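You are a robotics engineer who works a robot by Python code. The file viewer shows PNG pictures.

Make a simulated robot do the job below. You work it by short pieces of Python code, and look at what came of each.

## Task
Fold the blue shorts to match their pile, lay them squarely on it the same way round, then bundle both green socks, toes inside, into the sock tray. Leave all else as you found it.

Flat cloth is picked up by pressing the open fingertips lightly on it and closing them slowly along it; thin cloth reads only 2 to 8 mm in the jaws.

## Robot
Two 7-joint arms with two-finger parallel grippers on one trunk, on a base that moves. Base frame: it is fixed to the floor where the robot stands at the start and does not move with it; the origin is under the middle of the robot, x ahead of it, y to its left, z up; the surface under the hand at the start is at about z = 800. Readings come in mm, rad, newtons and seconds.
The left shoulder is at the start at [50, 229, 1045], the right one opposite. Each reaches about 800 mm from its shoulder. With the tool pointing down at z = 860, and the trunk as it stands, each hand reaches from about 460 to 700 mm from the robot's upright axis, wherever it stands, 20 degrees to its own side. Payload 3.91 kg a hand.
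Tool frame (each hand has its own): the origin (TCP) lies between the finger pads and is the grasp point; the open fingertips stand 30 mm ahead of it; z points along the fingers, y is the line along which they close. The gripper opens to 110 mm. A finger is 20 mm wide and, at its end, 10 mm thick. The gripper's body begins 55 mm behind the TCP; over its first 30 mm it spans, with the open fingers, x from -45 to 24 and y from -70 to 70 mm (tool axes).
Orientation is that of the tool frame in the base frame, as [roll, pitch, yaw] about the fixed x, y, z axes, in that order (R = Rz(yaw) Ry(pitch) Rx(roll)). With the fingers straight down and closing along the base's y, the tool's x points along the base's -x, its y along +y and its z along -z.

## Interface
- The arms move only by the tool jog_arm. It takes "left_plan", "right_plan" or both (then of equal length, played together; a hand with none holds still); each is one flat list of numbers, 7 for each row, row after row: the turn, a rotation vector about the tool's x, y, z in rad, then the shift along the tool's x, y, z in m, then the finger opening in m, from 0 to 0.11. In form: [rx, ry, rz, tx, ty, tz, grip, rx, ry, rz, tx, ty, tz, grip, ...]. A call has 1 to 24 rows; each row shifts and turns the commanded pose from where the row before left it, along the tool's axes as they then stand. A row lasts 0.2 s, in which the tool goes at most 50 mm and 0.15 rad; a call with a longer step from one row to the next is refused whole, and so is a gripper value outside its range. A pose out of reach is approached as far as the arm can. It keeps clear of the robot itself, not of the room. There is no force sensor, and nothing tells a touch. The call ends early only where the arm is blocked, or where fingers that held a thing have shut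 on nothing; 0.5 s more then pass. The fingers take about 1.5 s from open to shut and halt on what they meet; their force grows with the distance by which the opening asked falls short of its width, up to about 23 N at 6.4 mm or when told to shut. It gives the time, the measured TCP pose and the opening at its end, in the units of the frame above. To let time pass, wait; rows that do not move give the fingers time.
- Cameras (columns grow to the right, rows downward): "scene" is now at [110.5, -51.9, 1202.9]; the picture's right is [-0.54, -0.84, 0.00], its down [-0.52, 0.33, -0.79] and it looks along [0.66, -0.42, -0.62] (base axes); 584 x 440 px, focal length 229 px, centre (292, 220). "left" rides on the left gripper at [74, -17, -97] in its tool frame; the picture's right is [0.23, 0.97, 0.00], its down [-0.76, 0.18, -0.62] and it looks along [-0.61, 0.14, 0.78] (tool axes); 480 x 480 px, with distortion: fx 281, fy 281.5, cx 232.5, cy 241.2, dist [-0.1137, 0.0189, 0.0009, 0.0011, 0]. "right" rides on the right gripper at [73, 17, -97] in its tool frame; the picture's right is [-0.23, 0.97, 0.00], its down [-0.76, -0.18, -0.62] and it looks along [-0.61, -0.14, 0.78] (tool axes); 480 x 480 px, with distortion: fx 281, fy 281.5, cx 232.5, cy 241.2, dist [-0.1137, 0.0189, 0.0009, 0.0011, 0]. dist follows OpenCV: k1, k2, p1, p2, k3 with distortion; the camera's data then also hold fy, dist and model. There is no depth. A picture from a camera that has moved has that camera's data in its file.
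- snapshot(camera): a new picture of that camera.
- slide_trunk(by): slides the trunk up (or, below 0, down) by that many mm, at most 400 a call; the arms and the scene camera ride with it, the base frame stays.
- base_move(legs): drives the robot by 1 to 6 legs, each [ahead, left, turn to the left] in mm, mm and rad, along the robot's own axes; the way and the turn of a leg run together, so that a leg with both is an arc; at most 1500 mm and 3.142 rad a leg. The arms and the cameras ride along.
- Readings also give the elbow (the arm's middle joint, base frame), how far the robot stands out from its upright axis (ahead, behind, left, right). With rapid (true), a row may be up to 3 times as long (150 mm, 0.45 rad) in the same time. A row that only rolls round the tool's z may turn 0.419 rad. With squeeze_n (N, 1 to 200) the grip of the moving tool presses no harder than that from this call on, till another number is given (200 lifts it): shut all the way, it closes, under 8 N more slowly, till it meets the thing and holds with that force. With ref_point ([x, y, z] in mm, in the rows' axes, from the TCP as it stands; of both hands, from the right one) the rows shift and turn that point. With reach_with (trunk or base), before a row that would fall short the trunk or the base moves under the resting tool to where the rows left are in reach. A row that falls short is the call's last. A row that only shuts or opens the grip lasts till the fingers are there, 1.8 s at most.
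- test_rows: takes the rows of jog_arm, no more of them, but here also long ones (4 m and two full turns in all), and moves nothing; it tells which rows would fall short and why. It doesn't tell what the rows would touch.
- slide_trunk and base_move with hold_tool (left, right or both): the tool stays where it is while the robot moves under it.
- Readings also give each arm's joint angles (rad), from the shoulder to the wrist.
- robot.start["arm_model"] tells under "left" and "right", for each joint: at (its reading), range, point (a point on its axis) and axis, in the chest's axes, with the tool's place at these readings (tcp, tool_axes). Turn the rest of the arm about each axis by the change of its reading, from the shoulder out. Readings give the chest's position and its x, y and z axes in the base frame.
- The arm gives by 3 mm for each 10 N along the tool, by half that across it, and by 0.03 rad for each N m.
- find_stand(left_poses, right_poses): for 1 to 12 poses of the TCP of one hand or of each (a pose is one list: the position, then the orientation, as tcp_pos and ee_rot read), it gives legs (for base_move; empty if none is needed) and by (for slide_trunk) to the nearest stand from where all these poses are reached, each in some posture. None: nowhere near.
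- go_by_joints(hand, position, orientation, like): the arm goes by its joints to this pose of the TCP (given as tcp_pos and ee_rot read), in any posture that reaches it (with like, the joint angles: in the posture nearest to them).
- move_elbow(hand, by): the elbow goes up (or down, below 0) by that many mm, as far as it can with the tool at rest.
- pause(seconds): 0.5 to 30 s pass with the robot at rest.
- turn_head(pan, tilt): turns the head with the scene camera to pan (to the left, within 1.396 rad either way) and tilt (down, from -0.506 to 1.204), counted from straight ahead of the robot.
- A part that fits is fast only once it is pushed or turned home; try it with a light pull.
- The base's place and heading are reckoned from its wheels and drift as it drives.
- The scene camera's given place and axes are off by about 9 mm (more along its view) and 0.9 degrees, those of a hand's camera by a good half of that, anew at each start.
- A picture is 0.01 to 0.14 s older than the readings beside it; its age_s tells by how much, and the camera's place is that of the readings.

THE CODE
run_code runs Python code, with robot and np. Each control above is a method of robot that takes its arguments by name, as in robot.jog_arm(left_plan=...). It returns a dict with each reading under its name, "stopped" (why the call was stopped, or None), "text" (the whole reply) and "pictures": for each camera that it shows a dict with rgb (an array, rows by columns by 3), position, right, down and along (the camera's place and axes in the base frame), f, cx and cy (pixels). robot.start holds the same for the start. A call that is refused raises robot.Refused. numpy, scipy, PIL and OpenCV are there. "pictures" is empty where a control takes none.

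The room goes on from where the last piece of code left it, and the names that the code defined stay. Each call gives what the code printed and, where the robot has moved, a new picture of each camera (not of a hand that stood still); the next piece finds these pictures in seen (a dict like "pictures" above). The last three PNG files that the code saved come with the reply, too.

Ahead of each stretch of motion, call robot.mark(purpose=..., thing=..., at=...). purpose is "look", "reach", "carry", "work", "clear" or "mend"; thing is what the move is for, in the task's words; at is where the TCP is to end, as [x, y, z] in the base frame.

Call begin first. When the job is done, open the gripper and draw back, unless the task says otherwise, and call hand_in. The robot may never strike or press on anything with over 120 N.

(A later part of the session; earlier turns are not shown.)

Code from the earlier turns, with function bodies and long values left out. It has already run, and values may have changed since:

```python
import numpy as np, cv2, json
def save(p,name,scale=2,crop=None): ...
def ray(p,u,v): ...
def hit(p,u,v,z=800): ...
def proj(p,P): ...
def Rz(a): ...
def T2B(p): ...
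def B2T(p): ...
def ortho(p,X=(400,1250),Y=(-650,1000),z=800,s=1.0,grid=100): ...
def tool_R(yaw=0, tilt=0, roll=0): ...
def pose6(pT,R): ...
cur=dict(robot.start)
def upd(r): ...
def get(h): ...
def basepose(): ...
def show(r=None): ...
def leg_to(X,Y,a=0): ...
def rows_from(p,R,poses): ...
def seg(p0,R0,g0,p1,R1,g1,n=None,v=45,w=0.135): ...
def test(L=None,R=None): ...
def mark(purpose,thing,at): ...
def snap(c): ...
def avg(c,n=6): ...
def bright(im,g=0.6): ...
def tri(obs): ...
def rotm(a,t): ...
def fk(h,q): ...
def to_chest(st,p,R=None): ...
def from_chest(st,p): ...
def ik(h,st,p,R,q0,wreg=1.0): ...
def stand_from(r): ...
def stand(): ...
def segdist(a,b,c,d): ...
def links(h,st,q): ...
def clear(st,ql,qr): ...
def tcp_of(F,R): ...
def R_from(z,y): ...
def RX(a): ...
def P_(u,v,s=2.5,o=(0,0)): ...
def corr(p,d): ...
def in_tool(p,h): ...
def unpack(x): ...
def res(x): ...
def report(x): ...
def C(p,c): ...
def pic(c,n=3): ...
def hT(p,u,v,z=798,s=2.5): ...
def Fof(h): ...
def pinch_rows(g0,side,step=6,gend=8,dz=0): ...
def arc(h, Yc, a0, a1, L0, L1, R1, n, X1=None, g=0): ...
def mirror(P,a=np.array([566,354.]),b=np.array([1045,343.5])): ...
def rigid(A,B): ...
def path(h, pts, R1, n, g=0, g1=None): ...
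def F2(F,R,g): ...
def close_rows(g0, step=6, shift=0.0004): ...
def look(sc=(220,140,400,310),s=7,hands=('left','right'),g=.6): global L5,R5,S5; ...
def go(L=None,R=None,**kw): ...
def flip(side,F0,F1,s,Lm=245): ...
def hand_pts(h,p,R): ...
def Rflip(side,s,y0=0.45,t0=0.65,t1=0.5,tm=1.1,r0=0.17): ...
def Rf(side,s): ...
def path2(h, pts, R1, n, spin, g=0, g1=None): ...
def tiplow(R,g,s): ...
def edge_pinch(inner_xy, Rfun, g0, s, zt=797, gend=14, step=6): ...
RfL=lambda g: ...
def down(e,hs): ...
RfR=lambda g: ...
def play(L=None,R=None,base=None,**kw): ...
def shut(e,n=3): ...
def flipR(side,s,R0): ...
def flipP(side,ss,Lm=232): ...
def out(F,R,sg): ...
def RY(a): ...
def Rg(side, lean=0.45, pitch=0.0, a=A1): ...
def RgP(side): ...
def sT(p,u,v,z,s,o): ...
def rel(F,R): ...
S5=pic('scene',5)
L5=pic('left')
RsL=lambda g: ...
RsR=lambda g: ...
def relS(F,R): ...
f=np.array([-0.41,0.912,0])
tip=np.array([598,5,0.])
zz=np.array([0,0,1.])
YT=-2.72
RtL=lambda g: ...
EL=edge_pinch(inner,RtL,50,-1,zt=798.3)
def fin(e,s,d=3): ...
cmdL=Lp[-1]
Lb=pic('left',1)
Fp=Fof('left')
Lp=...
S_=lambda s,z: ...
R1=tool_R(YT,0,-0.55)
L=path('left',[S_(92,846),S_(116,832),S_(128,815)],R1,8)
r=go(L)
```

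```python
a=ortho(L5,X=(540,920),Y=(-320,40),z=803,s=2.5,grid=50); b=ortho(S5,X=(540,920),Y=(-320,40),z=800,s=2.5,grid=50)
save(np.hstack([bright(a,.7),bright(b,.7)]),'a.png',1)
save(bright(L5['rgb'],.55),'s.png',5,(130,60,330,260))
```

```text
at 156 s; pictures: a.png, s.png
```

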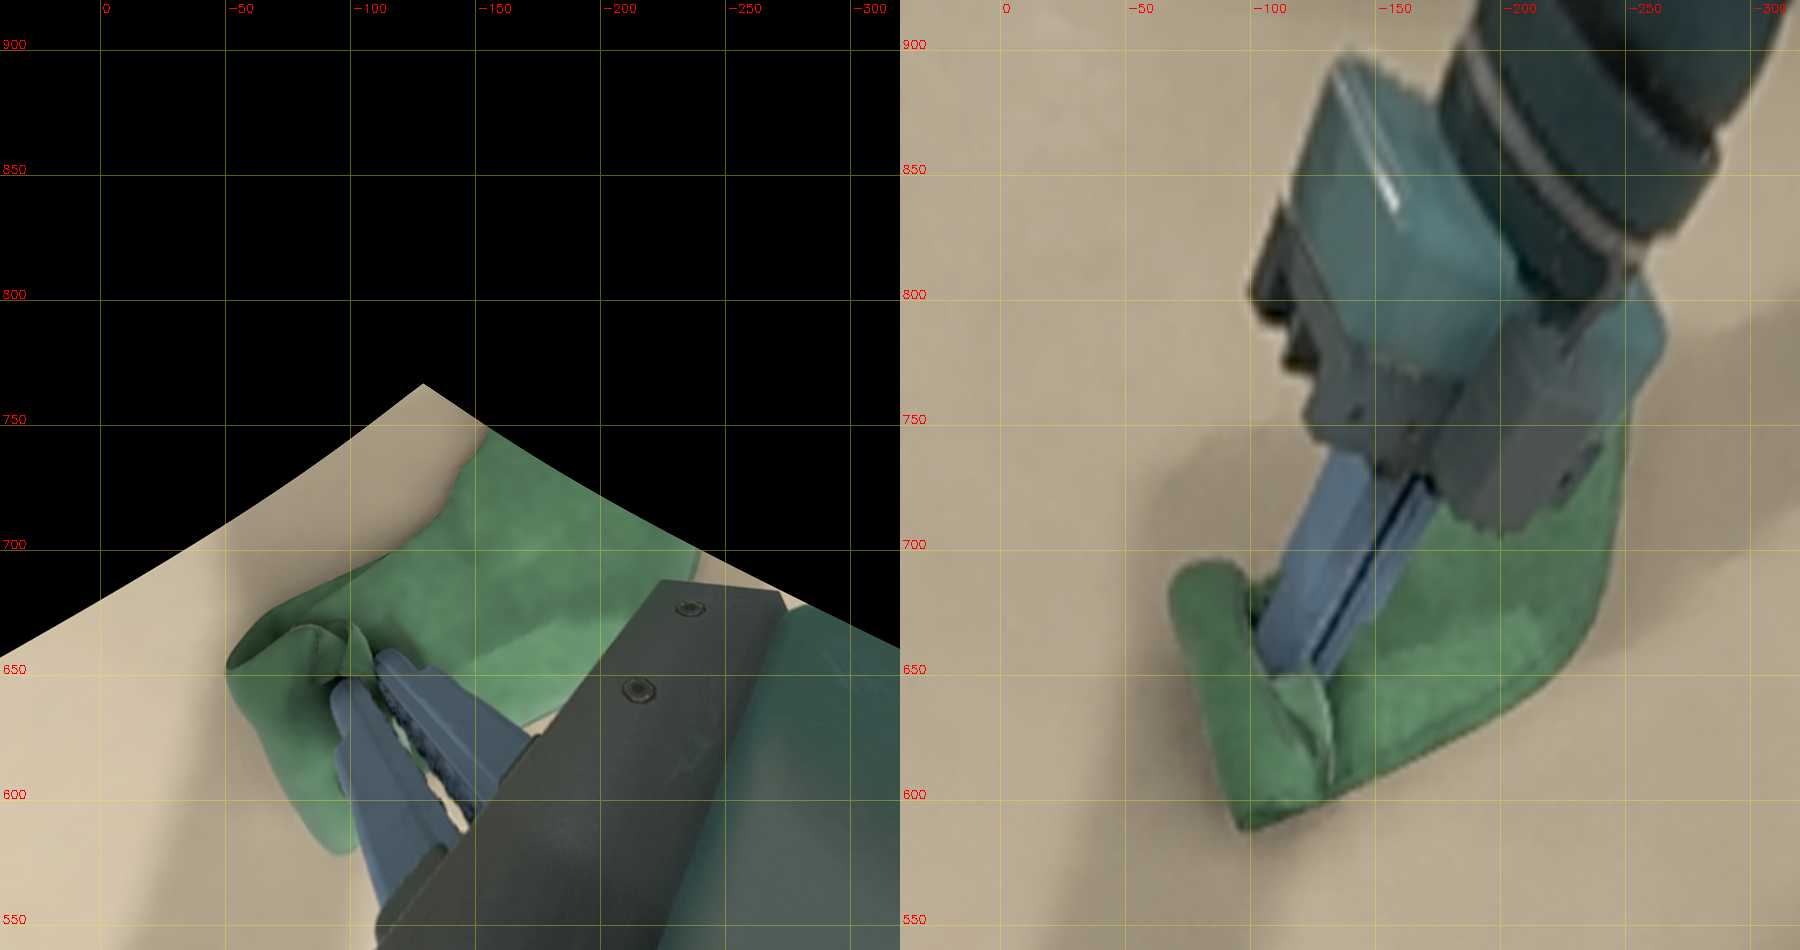

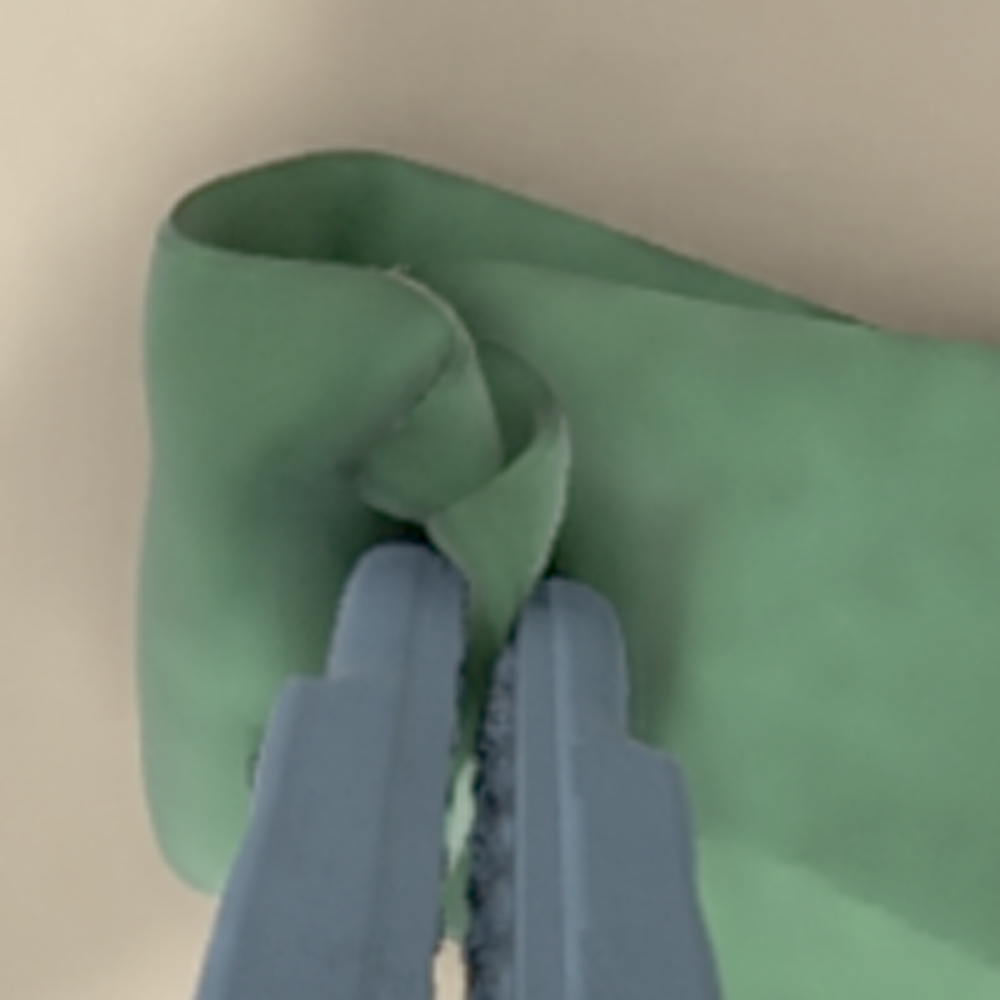

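```python
R1=tool_R(YT,0,-0.6)
L=path('left',[S_(140,820),S_(156,818),S_(164,813)],R1,5)
mark('work','green socks',L[-1][0])
r=go(L)
look((180,140,420,340),5.5,g=.75)
```

```text
left [ 672.  -159.8  838.9] z [-0.23  0.51 -0.83] y [ 0.34 -0.75 -0.56] gap 3.8 q [1.738, -0.243, -1.943, 0.988, 1.969, -1.923, -1.518]
right [ 830.2 -399.8  935.2] z [ 0. -0. -1.] y [ 1.   -0.07  0.  ] gap 44.5 q [1.648, 0.508, -1.314, 0.948, -1.695, 1.848, -1.11]
base [ 2.42416e+02 -1.11611e+02 -4.60000e-02] chest z 1018.6 t 157.9
F [ 665.3 -144.4  814.1] [ 830.3 -399.9  905.2]
at 159 s; pictures: scene, left, a.png, s.png
```

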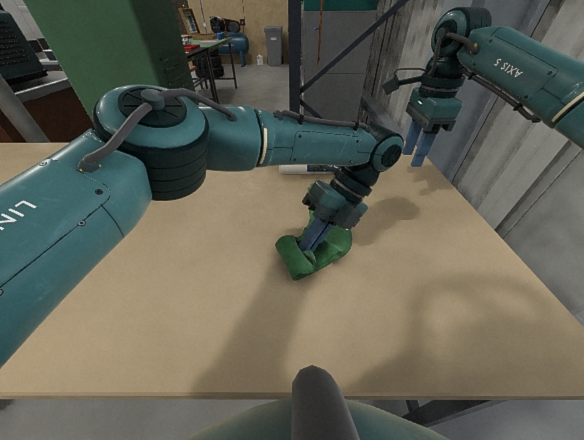

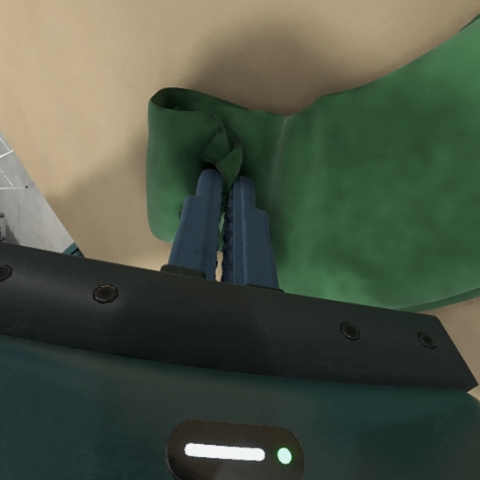

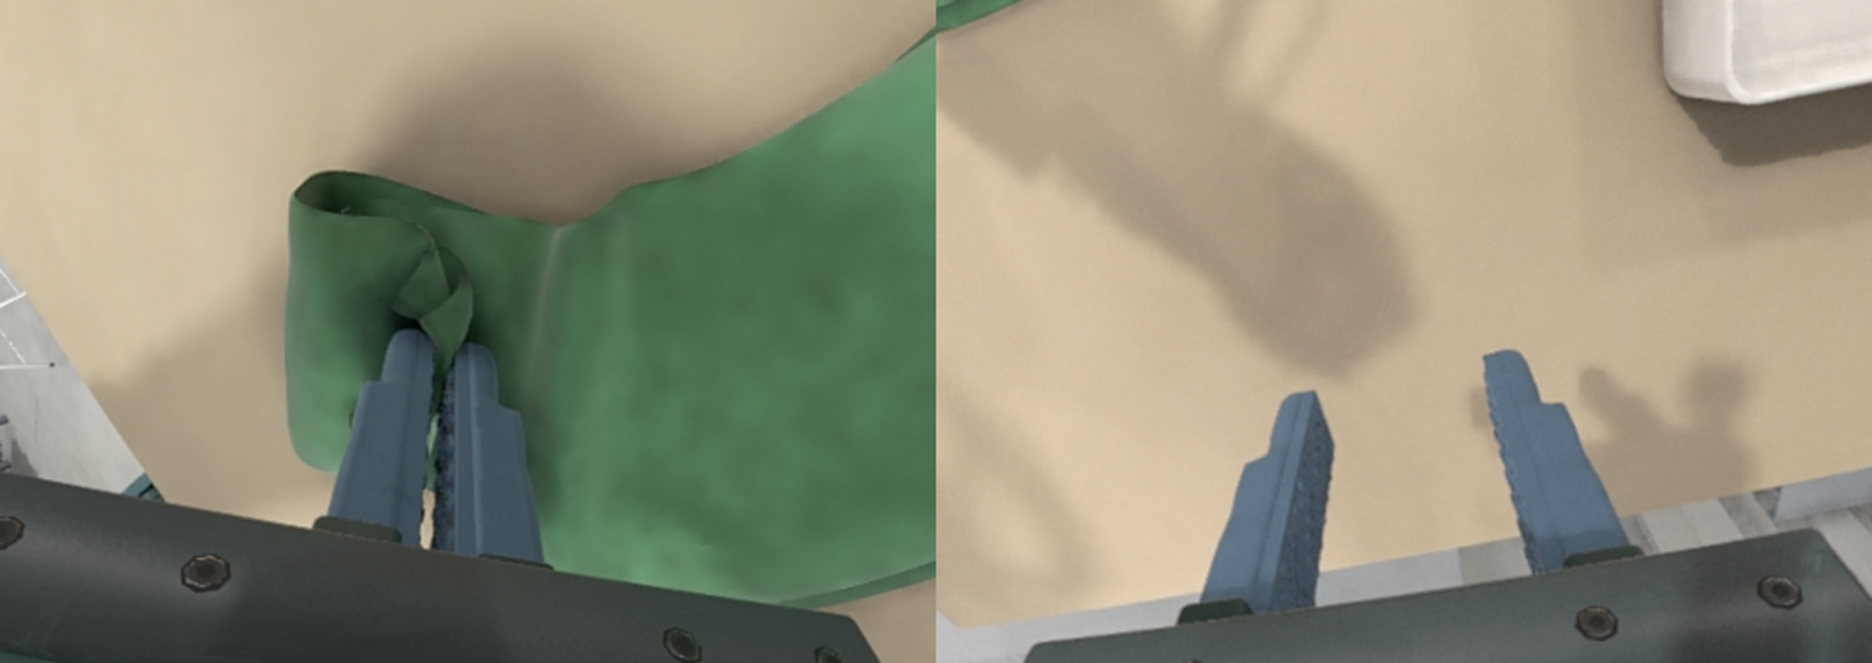

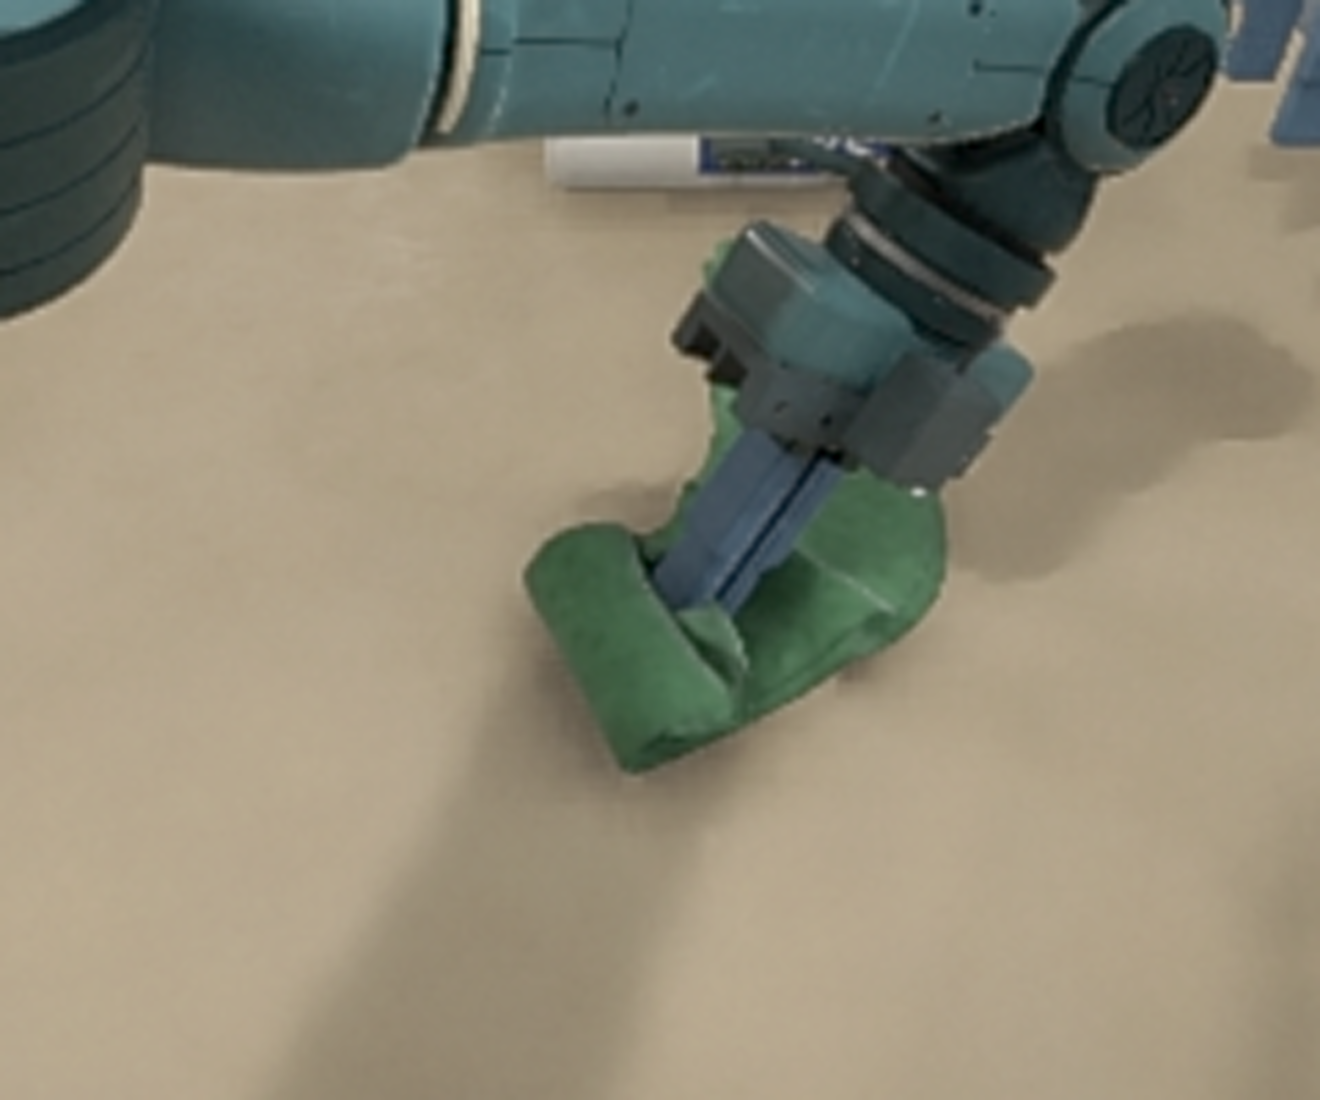

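```python
R1=tool_R(YT,0,-0.6)
L=path('left',[S_(150,812),S_(134,811.5)],R1,4)
mark('mend','green socks',L[-1][0])
r=go(L)
look((180,140,420,340),5.5,g=.75)
```

```text
left [ 660.3 -133.8  837.5] z [-0.23  0.51 -0.83] y [ 0.34 -0.75 -0.56] gap 3.8 q [1.768, -0.138, -1.948, 1.171, 1.99, -1.88, -1.454]
right [ 830.1 -400.1  935.1] z [ 0. -0. -1.] y [ 1.   -0.07  0.  ] gap 44.5 q [1.646, 0.51, -1.314, 0.948, -1.695, 1.847, -1.11]
base [ 2.42416e+02 -1.11611e+02 -4.60000e-02] chest z 1019.4 t 159.9
F [ 653.5 -118.4  812.7] [ 830.2 -400.2  905.1]
at 162 s; pictures: scene, left, a.png, s.png
```

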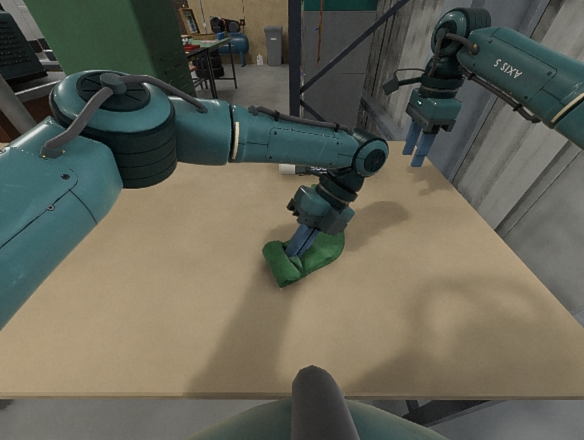

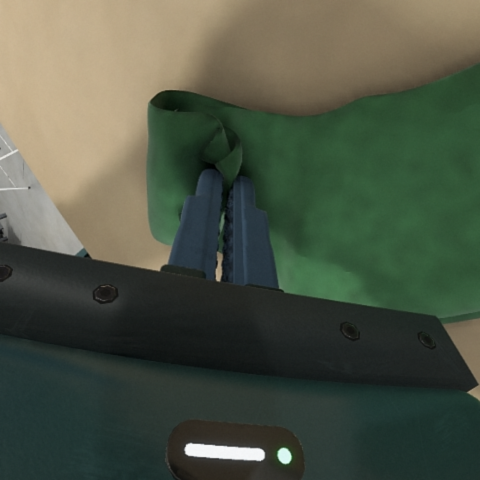

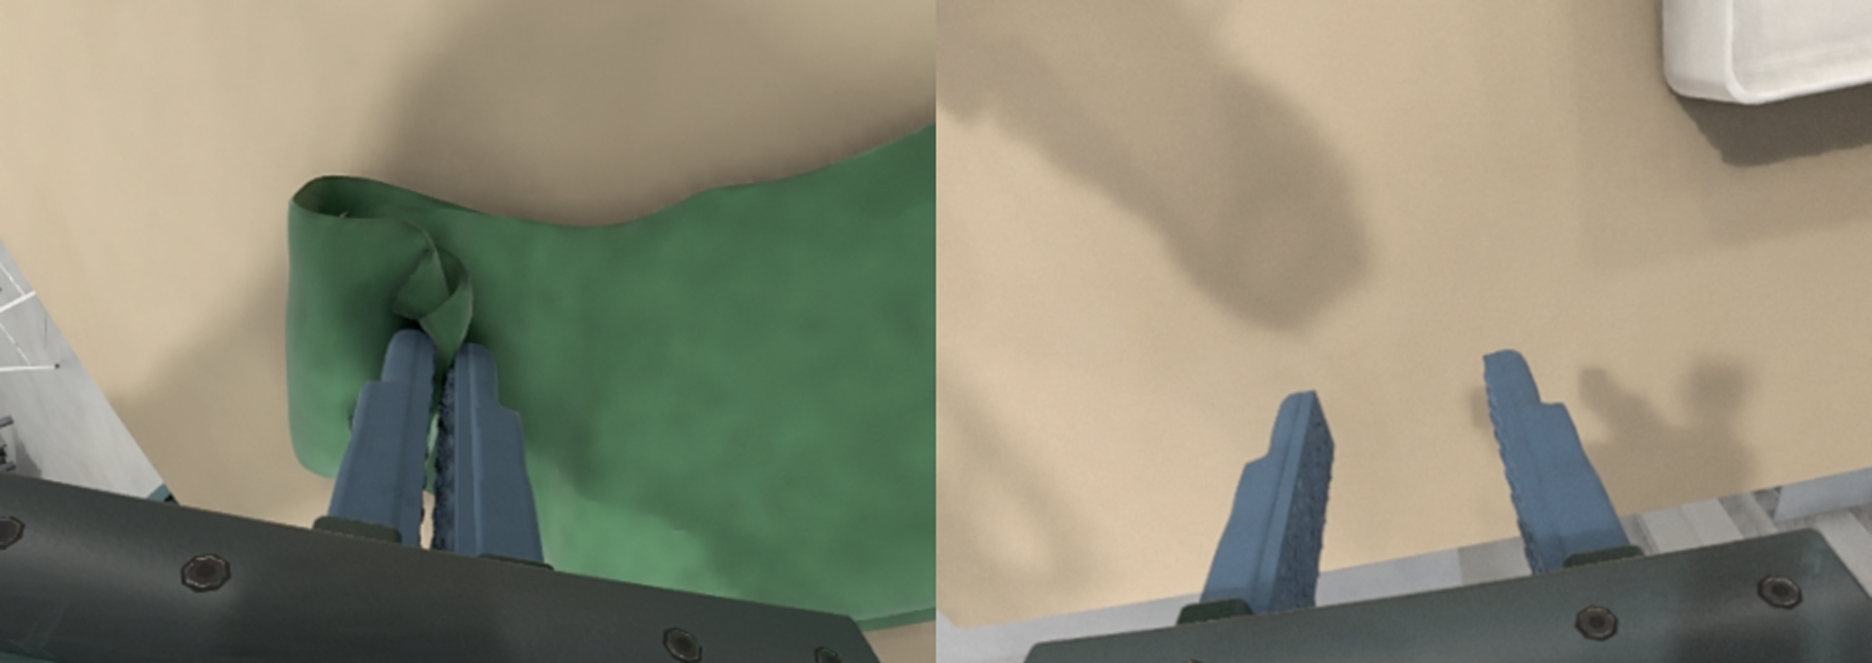

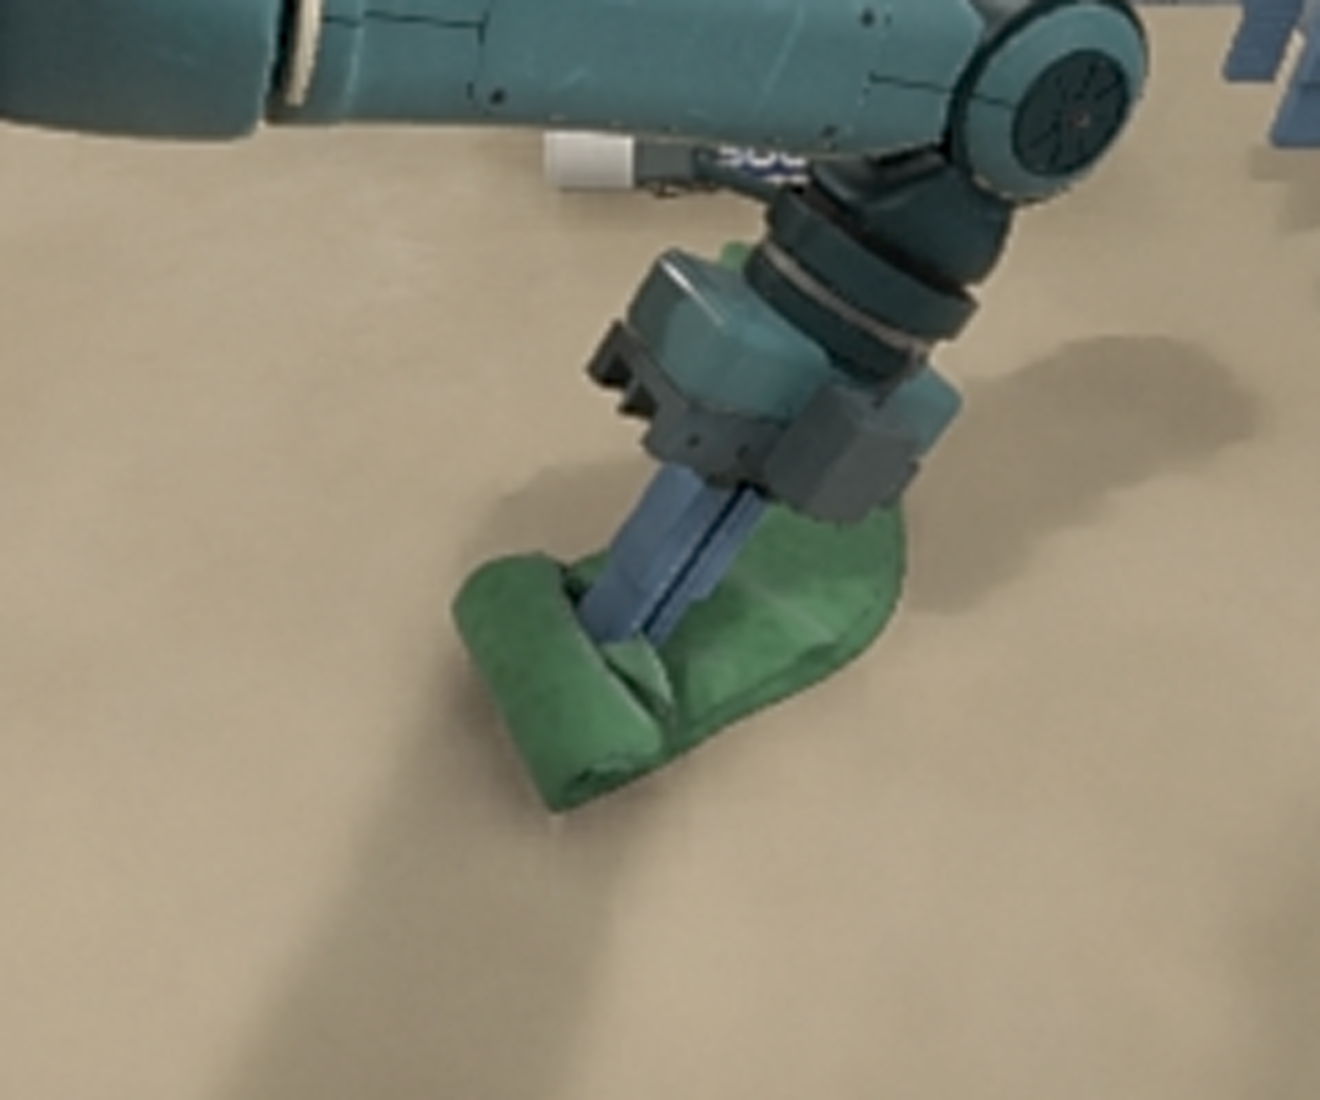

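```python
p,R=get('left'); F0=Fof('left')
Fa=F0-R[:,1]*5
L=[F2(F0-R[:,1]*3,R,12),F2(Fa,R,16),F2(Fa,R,16),F2(Fa-R[:,2]*12,R,16),F2(Fa-R[:,2]*28,R,18)]
e=F2(S_(118,868),tool_R(YT,0,0),60)
L+=seg(L[-1][0],R,18,e[0],e[1],60,6)
mark('clear','green socks',L[-1][0])
r=go(L)
look((180,140,420,340),5.5,g=.75)
```

```text
left [ 645.9 -102.3  896.6] z [ 0.  0. -1.] y [ 0.41 -0.91 -0.  ] gap 59.8 q [1.984, 0.342, -1.824, 1.794, 1.932, -1.391, -1.304]
right [ 830.2 -400.2  935. ] z [ 0. -0. -1.] y [ 1.   -0.08  0.  ] gap 44.5 q [1.648, 0.508, -1.314, 0.946, -1.695, 1.848, -1.112]
base [ 2.42416e+02 -1.11611e+02 -4.60000e-02] chest z 1018.6 t 164.5
F [ 645.9 -102.3  866.6] [ 830.3 -400.3  905. ]
at 164 s; pictures: scene, left, a.png, s.png
```

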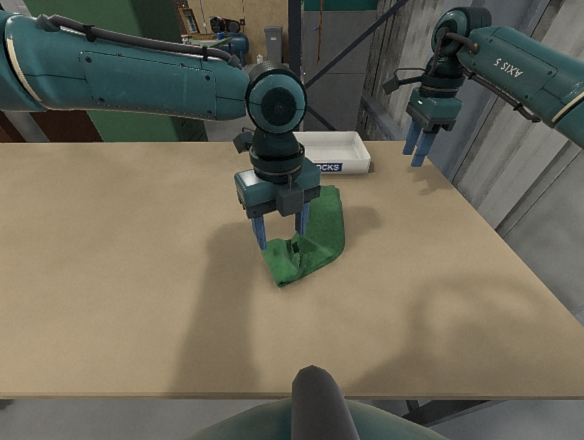

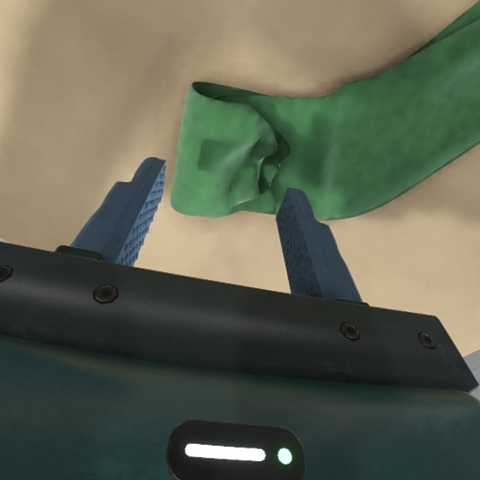

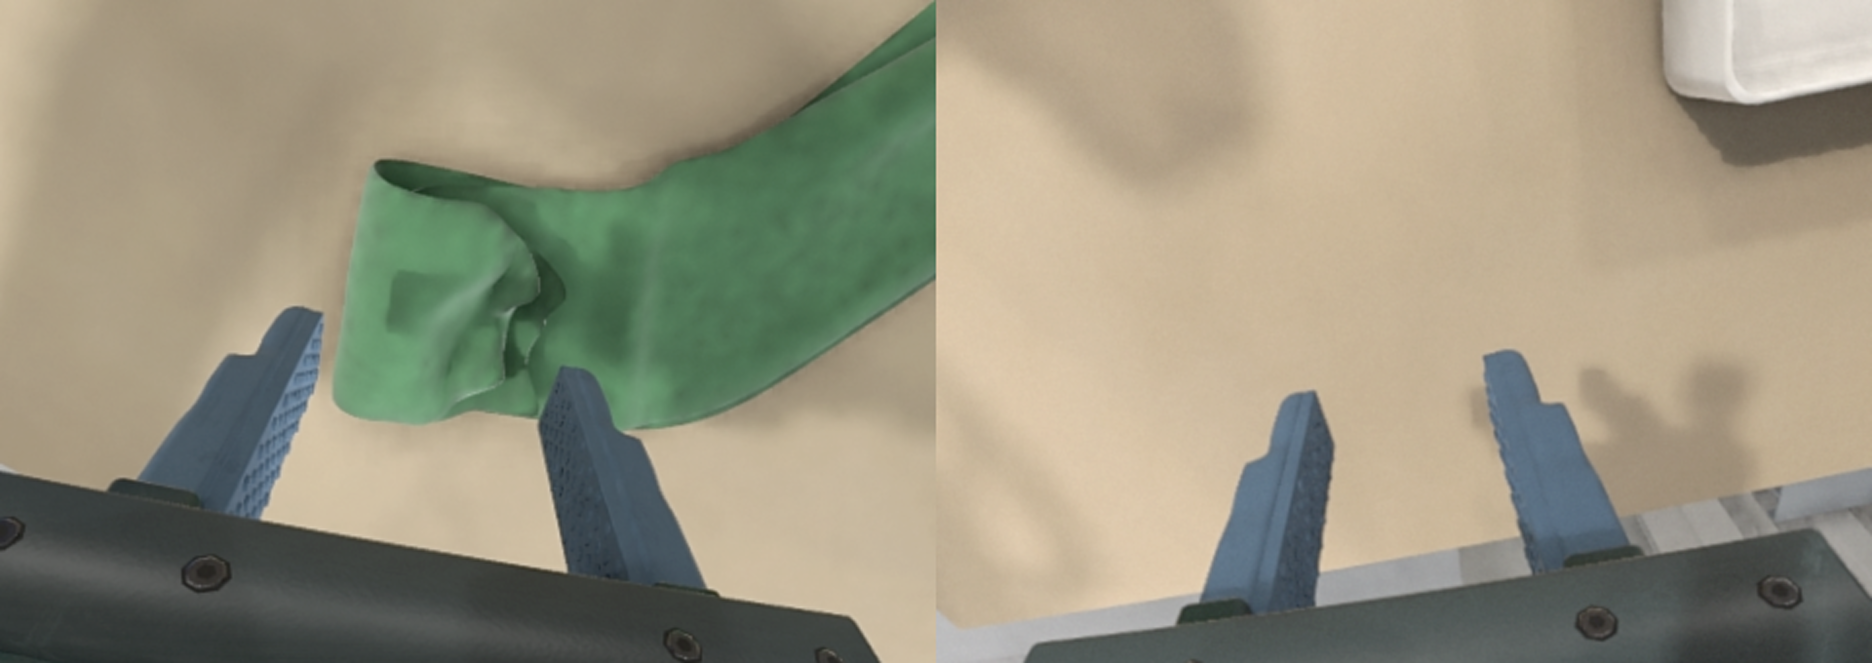

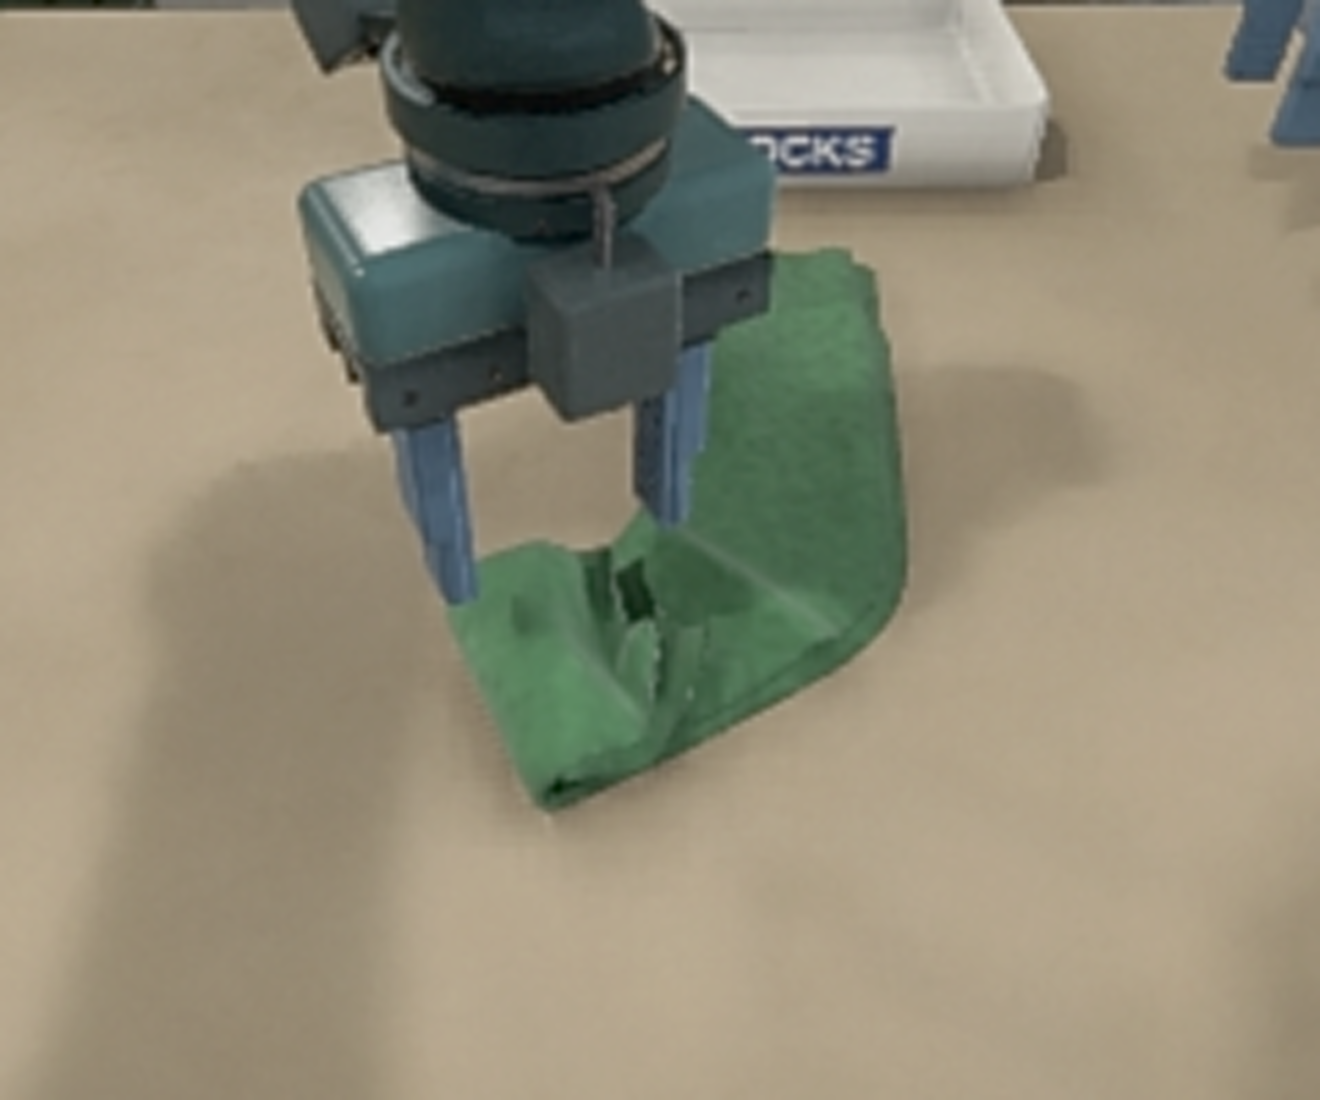

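```python
a=ortho(L5,X=(540,920),Y=(-320,40),z=805,s=2.5,grid=50); b=ortho(S5,X=(540,920),Y=(-320,40),z=800,s=2.5,grid=50)
save(np.hstack([bright(a,.7),bright(b,.7)]),'a.png',1)
save(bright(L5['rgb'],.7),'s.png',5,(140,50,380,250))
print(robot.start['arm_model']['left'].keys() if isinstance(robot.start['arm_model']['left'],dict) else '')
am=robot.start['arm_model']['left']
print(am)
```

```text
dict_keys(['at', 'range', 'point', 'axis', 'slides', 'tcp', 'tool_axes'])
{'at': [1.73608, 0.19478, -1.43815, 1.58999, 1.73573, -1.73311, 1.42506], 'range': [[-1.15192, 2.96706], [-0.40143, 2.56563], [-2.56563, 2.56563], [0.03491, 2.51327], [-2.86234, 2.86234], [-2.00713, 2.00713], [-3.00197, 3.00197]], 'point': [[50.0, 164.6, 0.0], [50.0, 229.0, 0.0], [140.0, 247.0, 15.0], [353.3, 269.6, 53.3], [387.0, 179.3, 71.8], [417.4, -19.8, 104.2], [417.5, -19.6, 49.2]], 'axis': [[0.0, -1.0, 0.0], [-0.1645, 0.0, 0.9864], [-0.9677, -0.1936, -0.1614], [0.1883, -0.1297, -0.9735], [-0.1488, 0.976, -0.1589], [-0.9885, -0.1511, -0.0025], [-0.002, -0.0031, 1.0]], 'slides': [False, False, False, False, False, False, False], 'tcp': [417.8, -19.2, -85.8], 'tool_axes': [[-1.0, -0.0059, -0.002], [-0.006, 1.0, 0.0031], [0.002, 0.0031, -1.0]]}
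at 164 s; pictures: a.png, s.png
```

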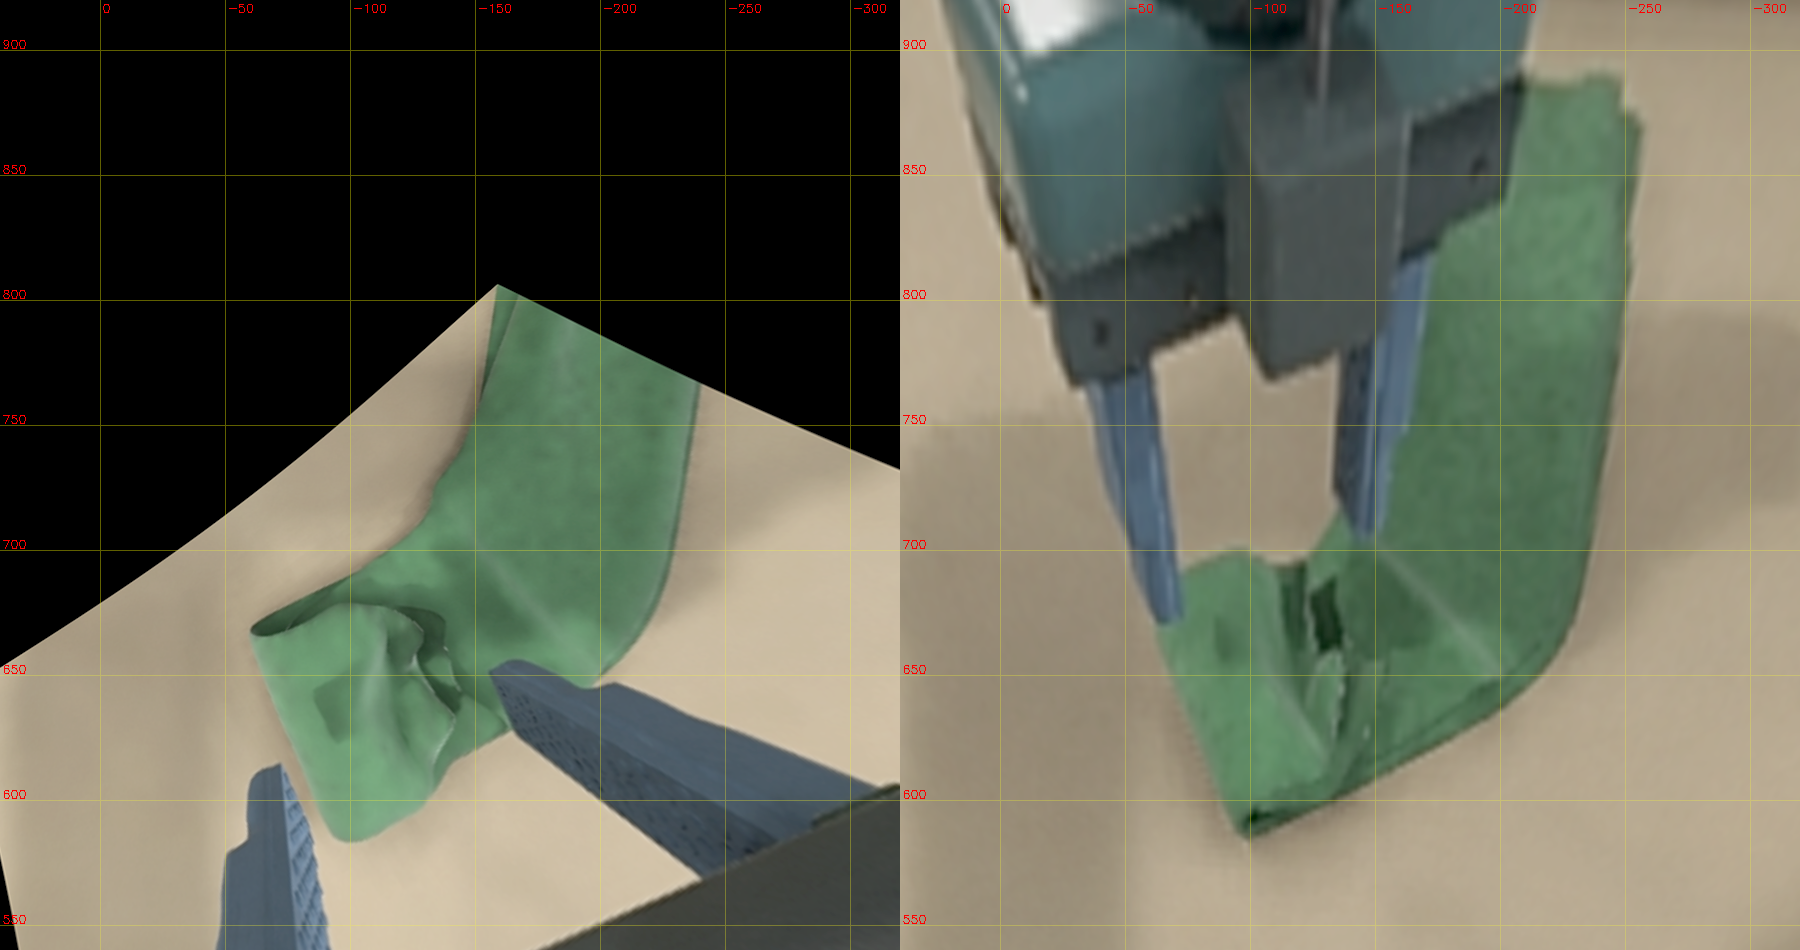

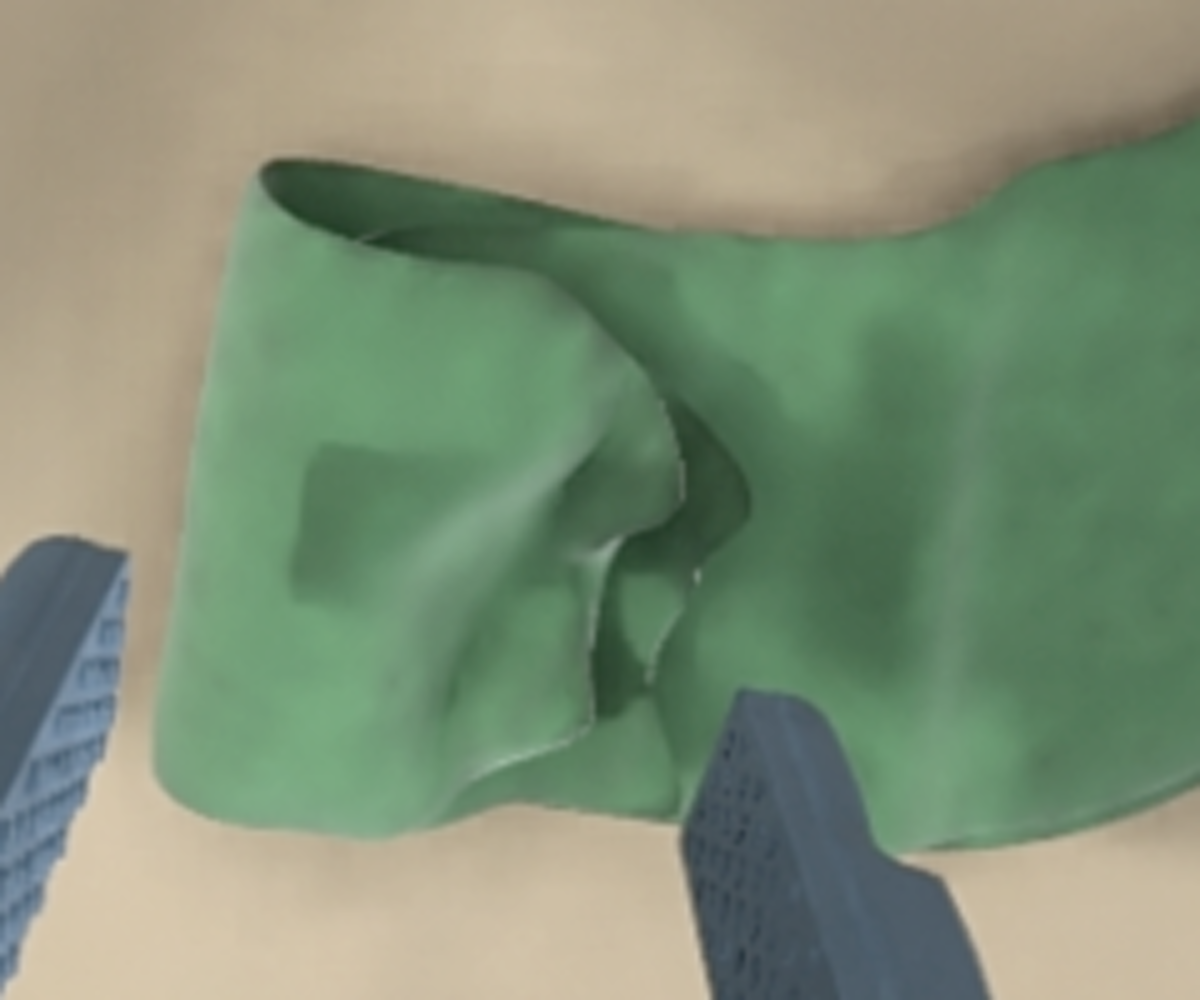

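```python
E0=np.array([628.,-77.]); uf=np.array([0.393,-0.92]); YT=np.arctan2(-uf[0],uf[1]); print(YT)
Rf=lambda g: tool_R(YT,0,np.arcsin(3.3/(g+10)))
EL=edge_pinch(E0+30*uf,Rf,50,-1,zt=798.5,gend=20)
for e in EL: print(e[0].round(1),e[2])
p,R=get('left'); top=down(EL[0],[22])[0]
L=seg(p,R,60,top[0],top[1],50,3)+down(EL[0],[10,3,0])+EL+fin(EL[-1],-1,d=5)
print(test(L))
# check the flip as well
I0=np.array([674.,-185.]); ul=np.array([0.99,-0.14]); YL=np.arctan2(-ul[0],ul[1]); print(YL)
for roll,tilt in((-0.3,0),(-0.3,0.2),(-0.3,-0.2),(-0.4,0.25),(-0.2,0)):
    R1=tool_R(YL,tilt,roll); F=np.r_[I0+92*ul,818]
    W=F-220*R1[:,2]; print(roll,tilt,W.round(0), np.linalg.norm(W-np.array([302.5,114.8,1019])).round(0))
```

```text
-2.737882124138139
[629.3 -80.1 830.3] 50.0
[630.4 -82.7 830.3] 44.0
[631.5 -85.3 830.3] 38.0
[632.6 -87.8 830.3] 32.0
[633.6 -90.2 830.3] 26.0
[634.6 -92.4 830.3] 20.0
every row is in reach
-1.7112789551852943
-0.3 0 [ 829. -207. 1028.] 618.0
-0.3 0.2 [ 835. -166. 1024.] 602.0
-0.3 -0.2 [ 824. -248. 1024.] 635.0
-0.4 0.25 [ 857. -160. 1014.] 619.0
-0.2 0 [ 808. -204. 1034.] 598.0
at 164 s; pictures: scene
```

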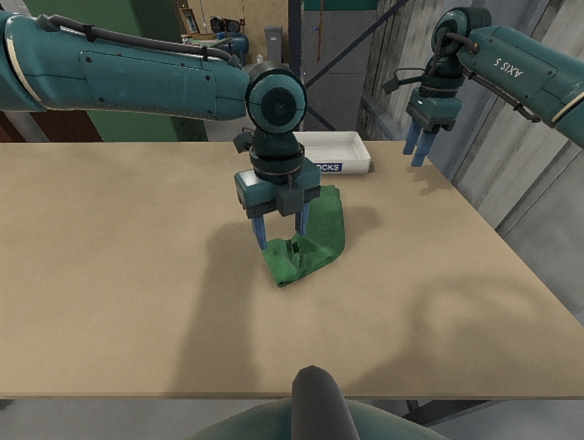

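```python
mark('reach','green socks',L[-1][0])
r=go(L); cmdL=L[-1]
look((180,140,420,340),5.5,g=.75)
```

```text
left [636.9 -96.5 836.5] z [ 0.05 -0.11 -0.99] y [ 0.39 -0.91  0.12] gap 8.2 q [1.876, 0.424, -1.888, 1.941, 1.731, -1.189, -1.237]
right [ 829.7 -399.8  935.9] z [ 0. -0. -1.] y [ 1.   -0.07  0.  ] gap 44.5 q [1.646, 0.51, -1.314, 0.949, -1.695, 1.845, -1.11]
base [ 2.42377e+02 -1.11519e+02 -4.60000e-02] chest z 1019.7 t 167.5
F [638.2 -99.7 806.7] [ 829.8 -399.9  905.9]
at 168 s; pictures: scene, left, a.png, s.png
```

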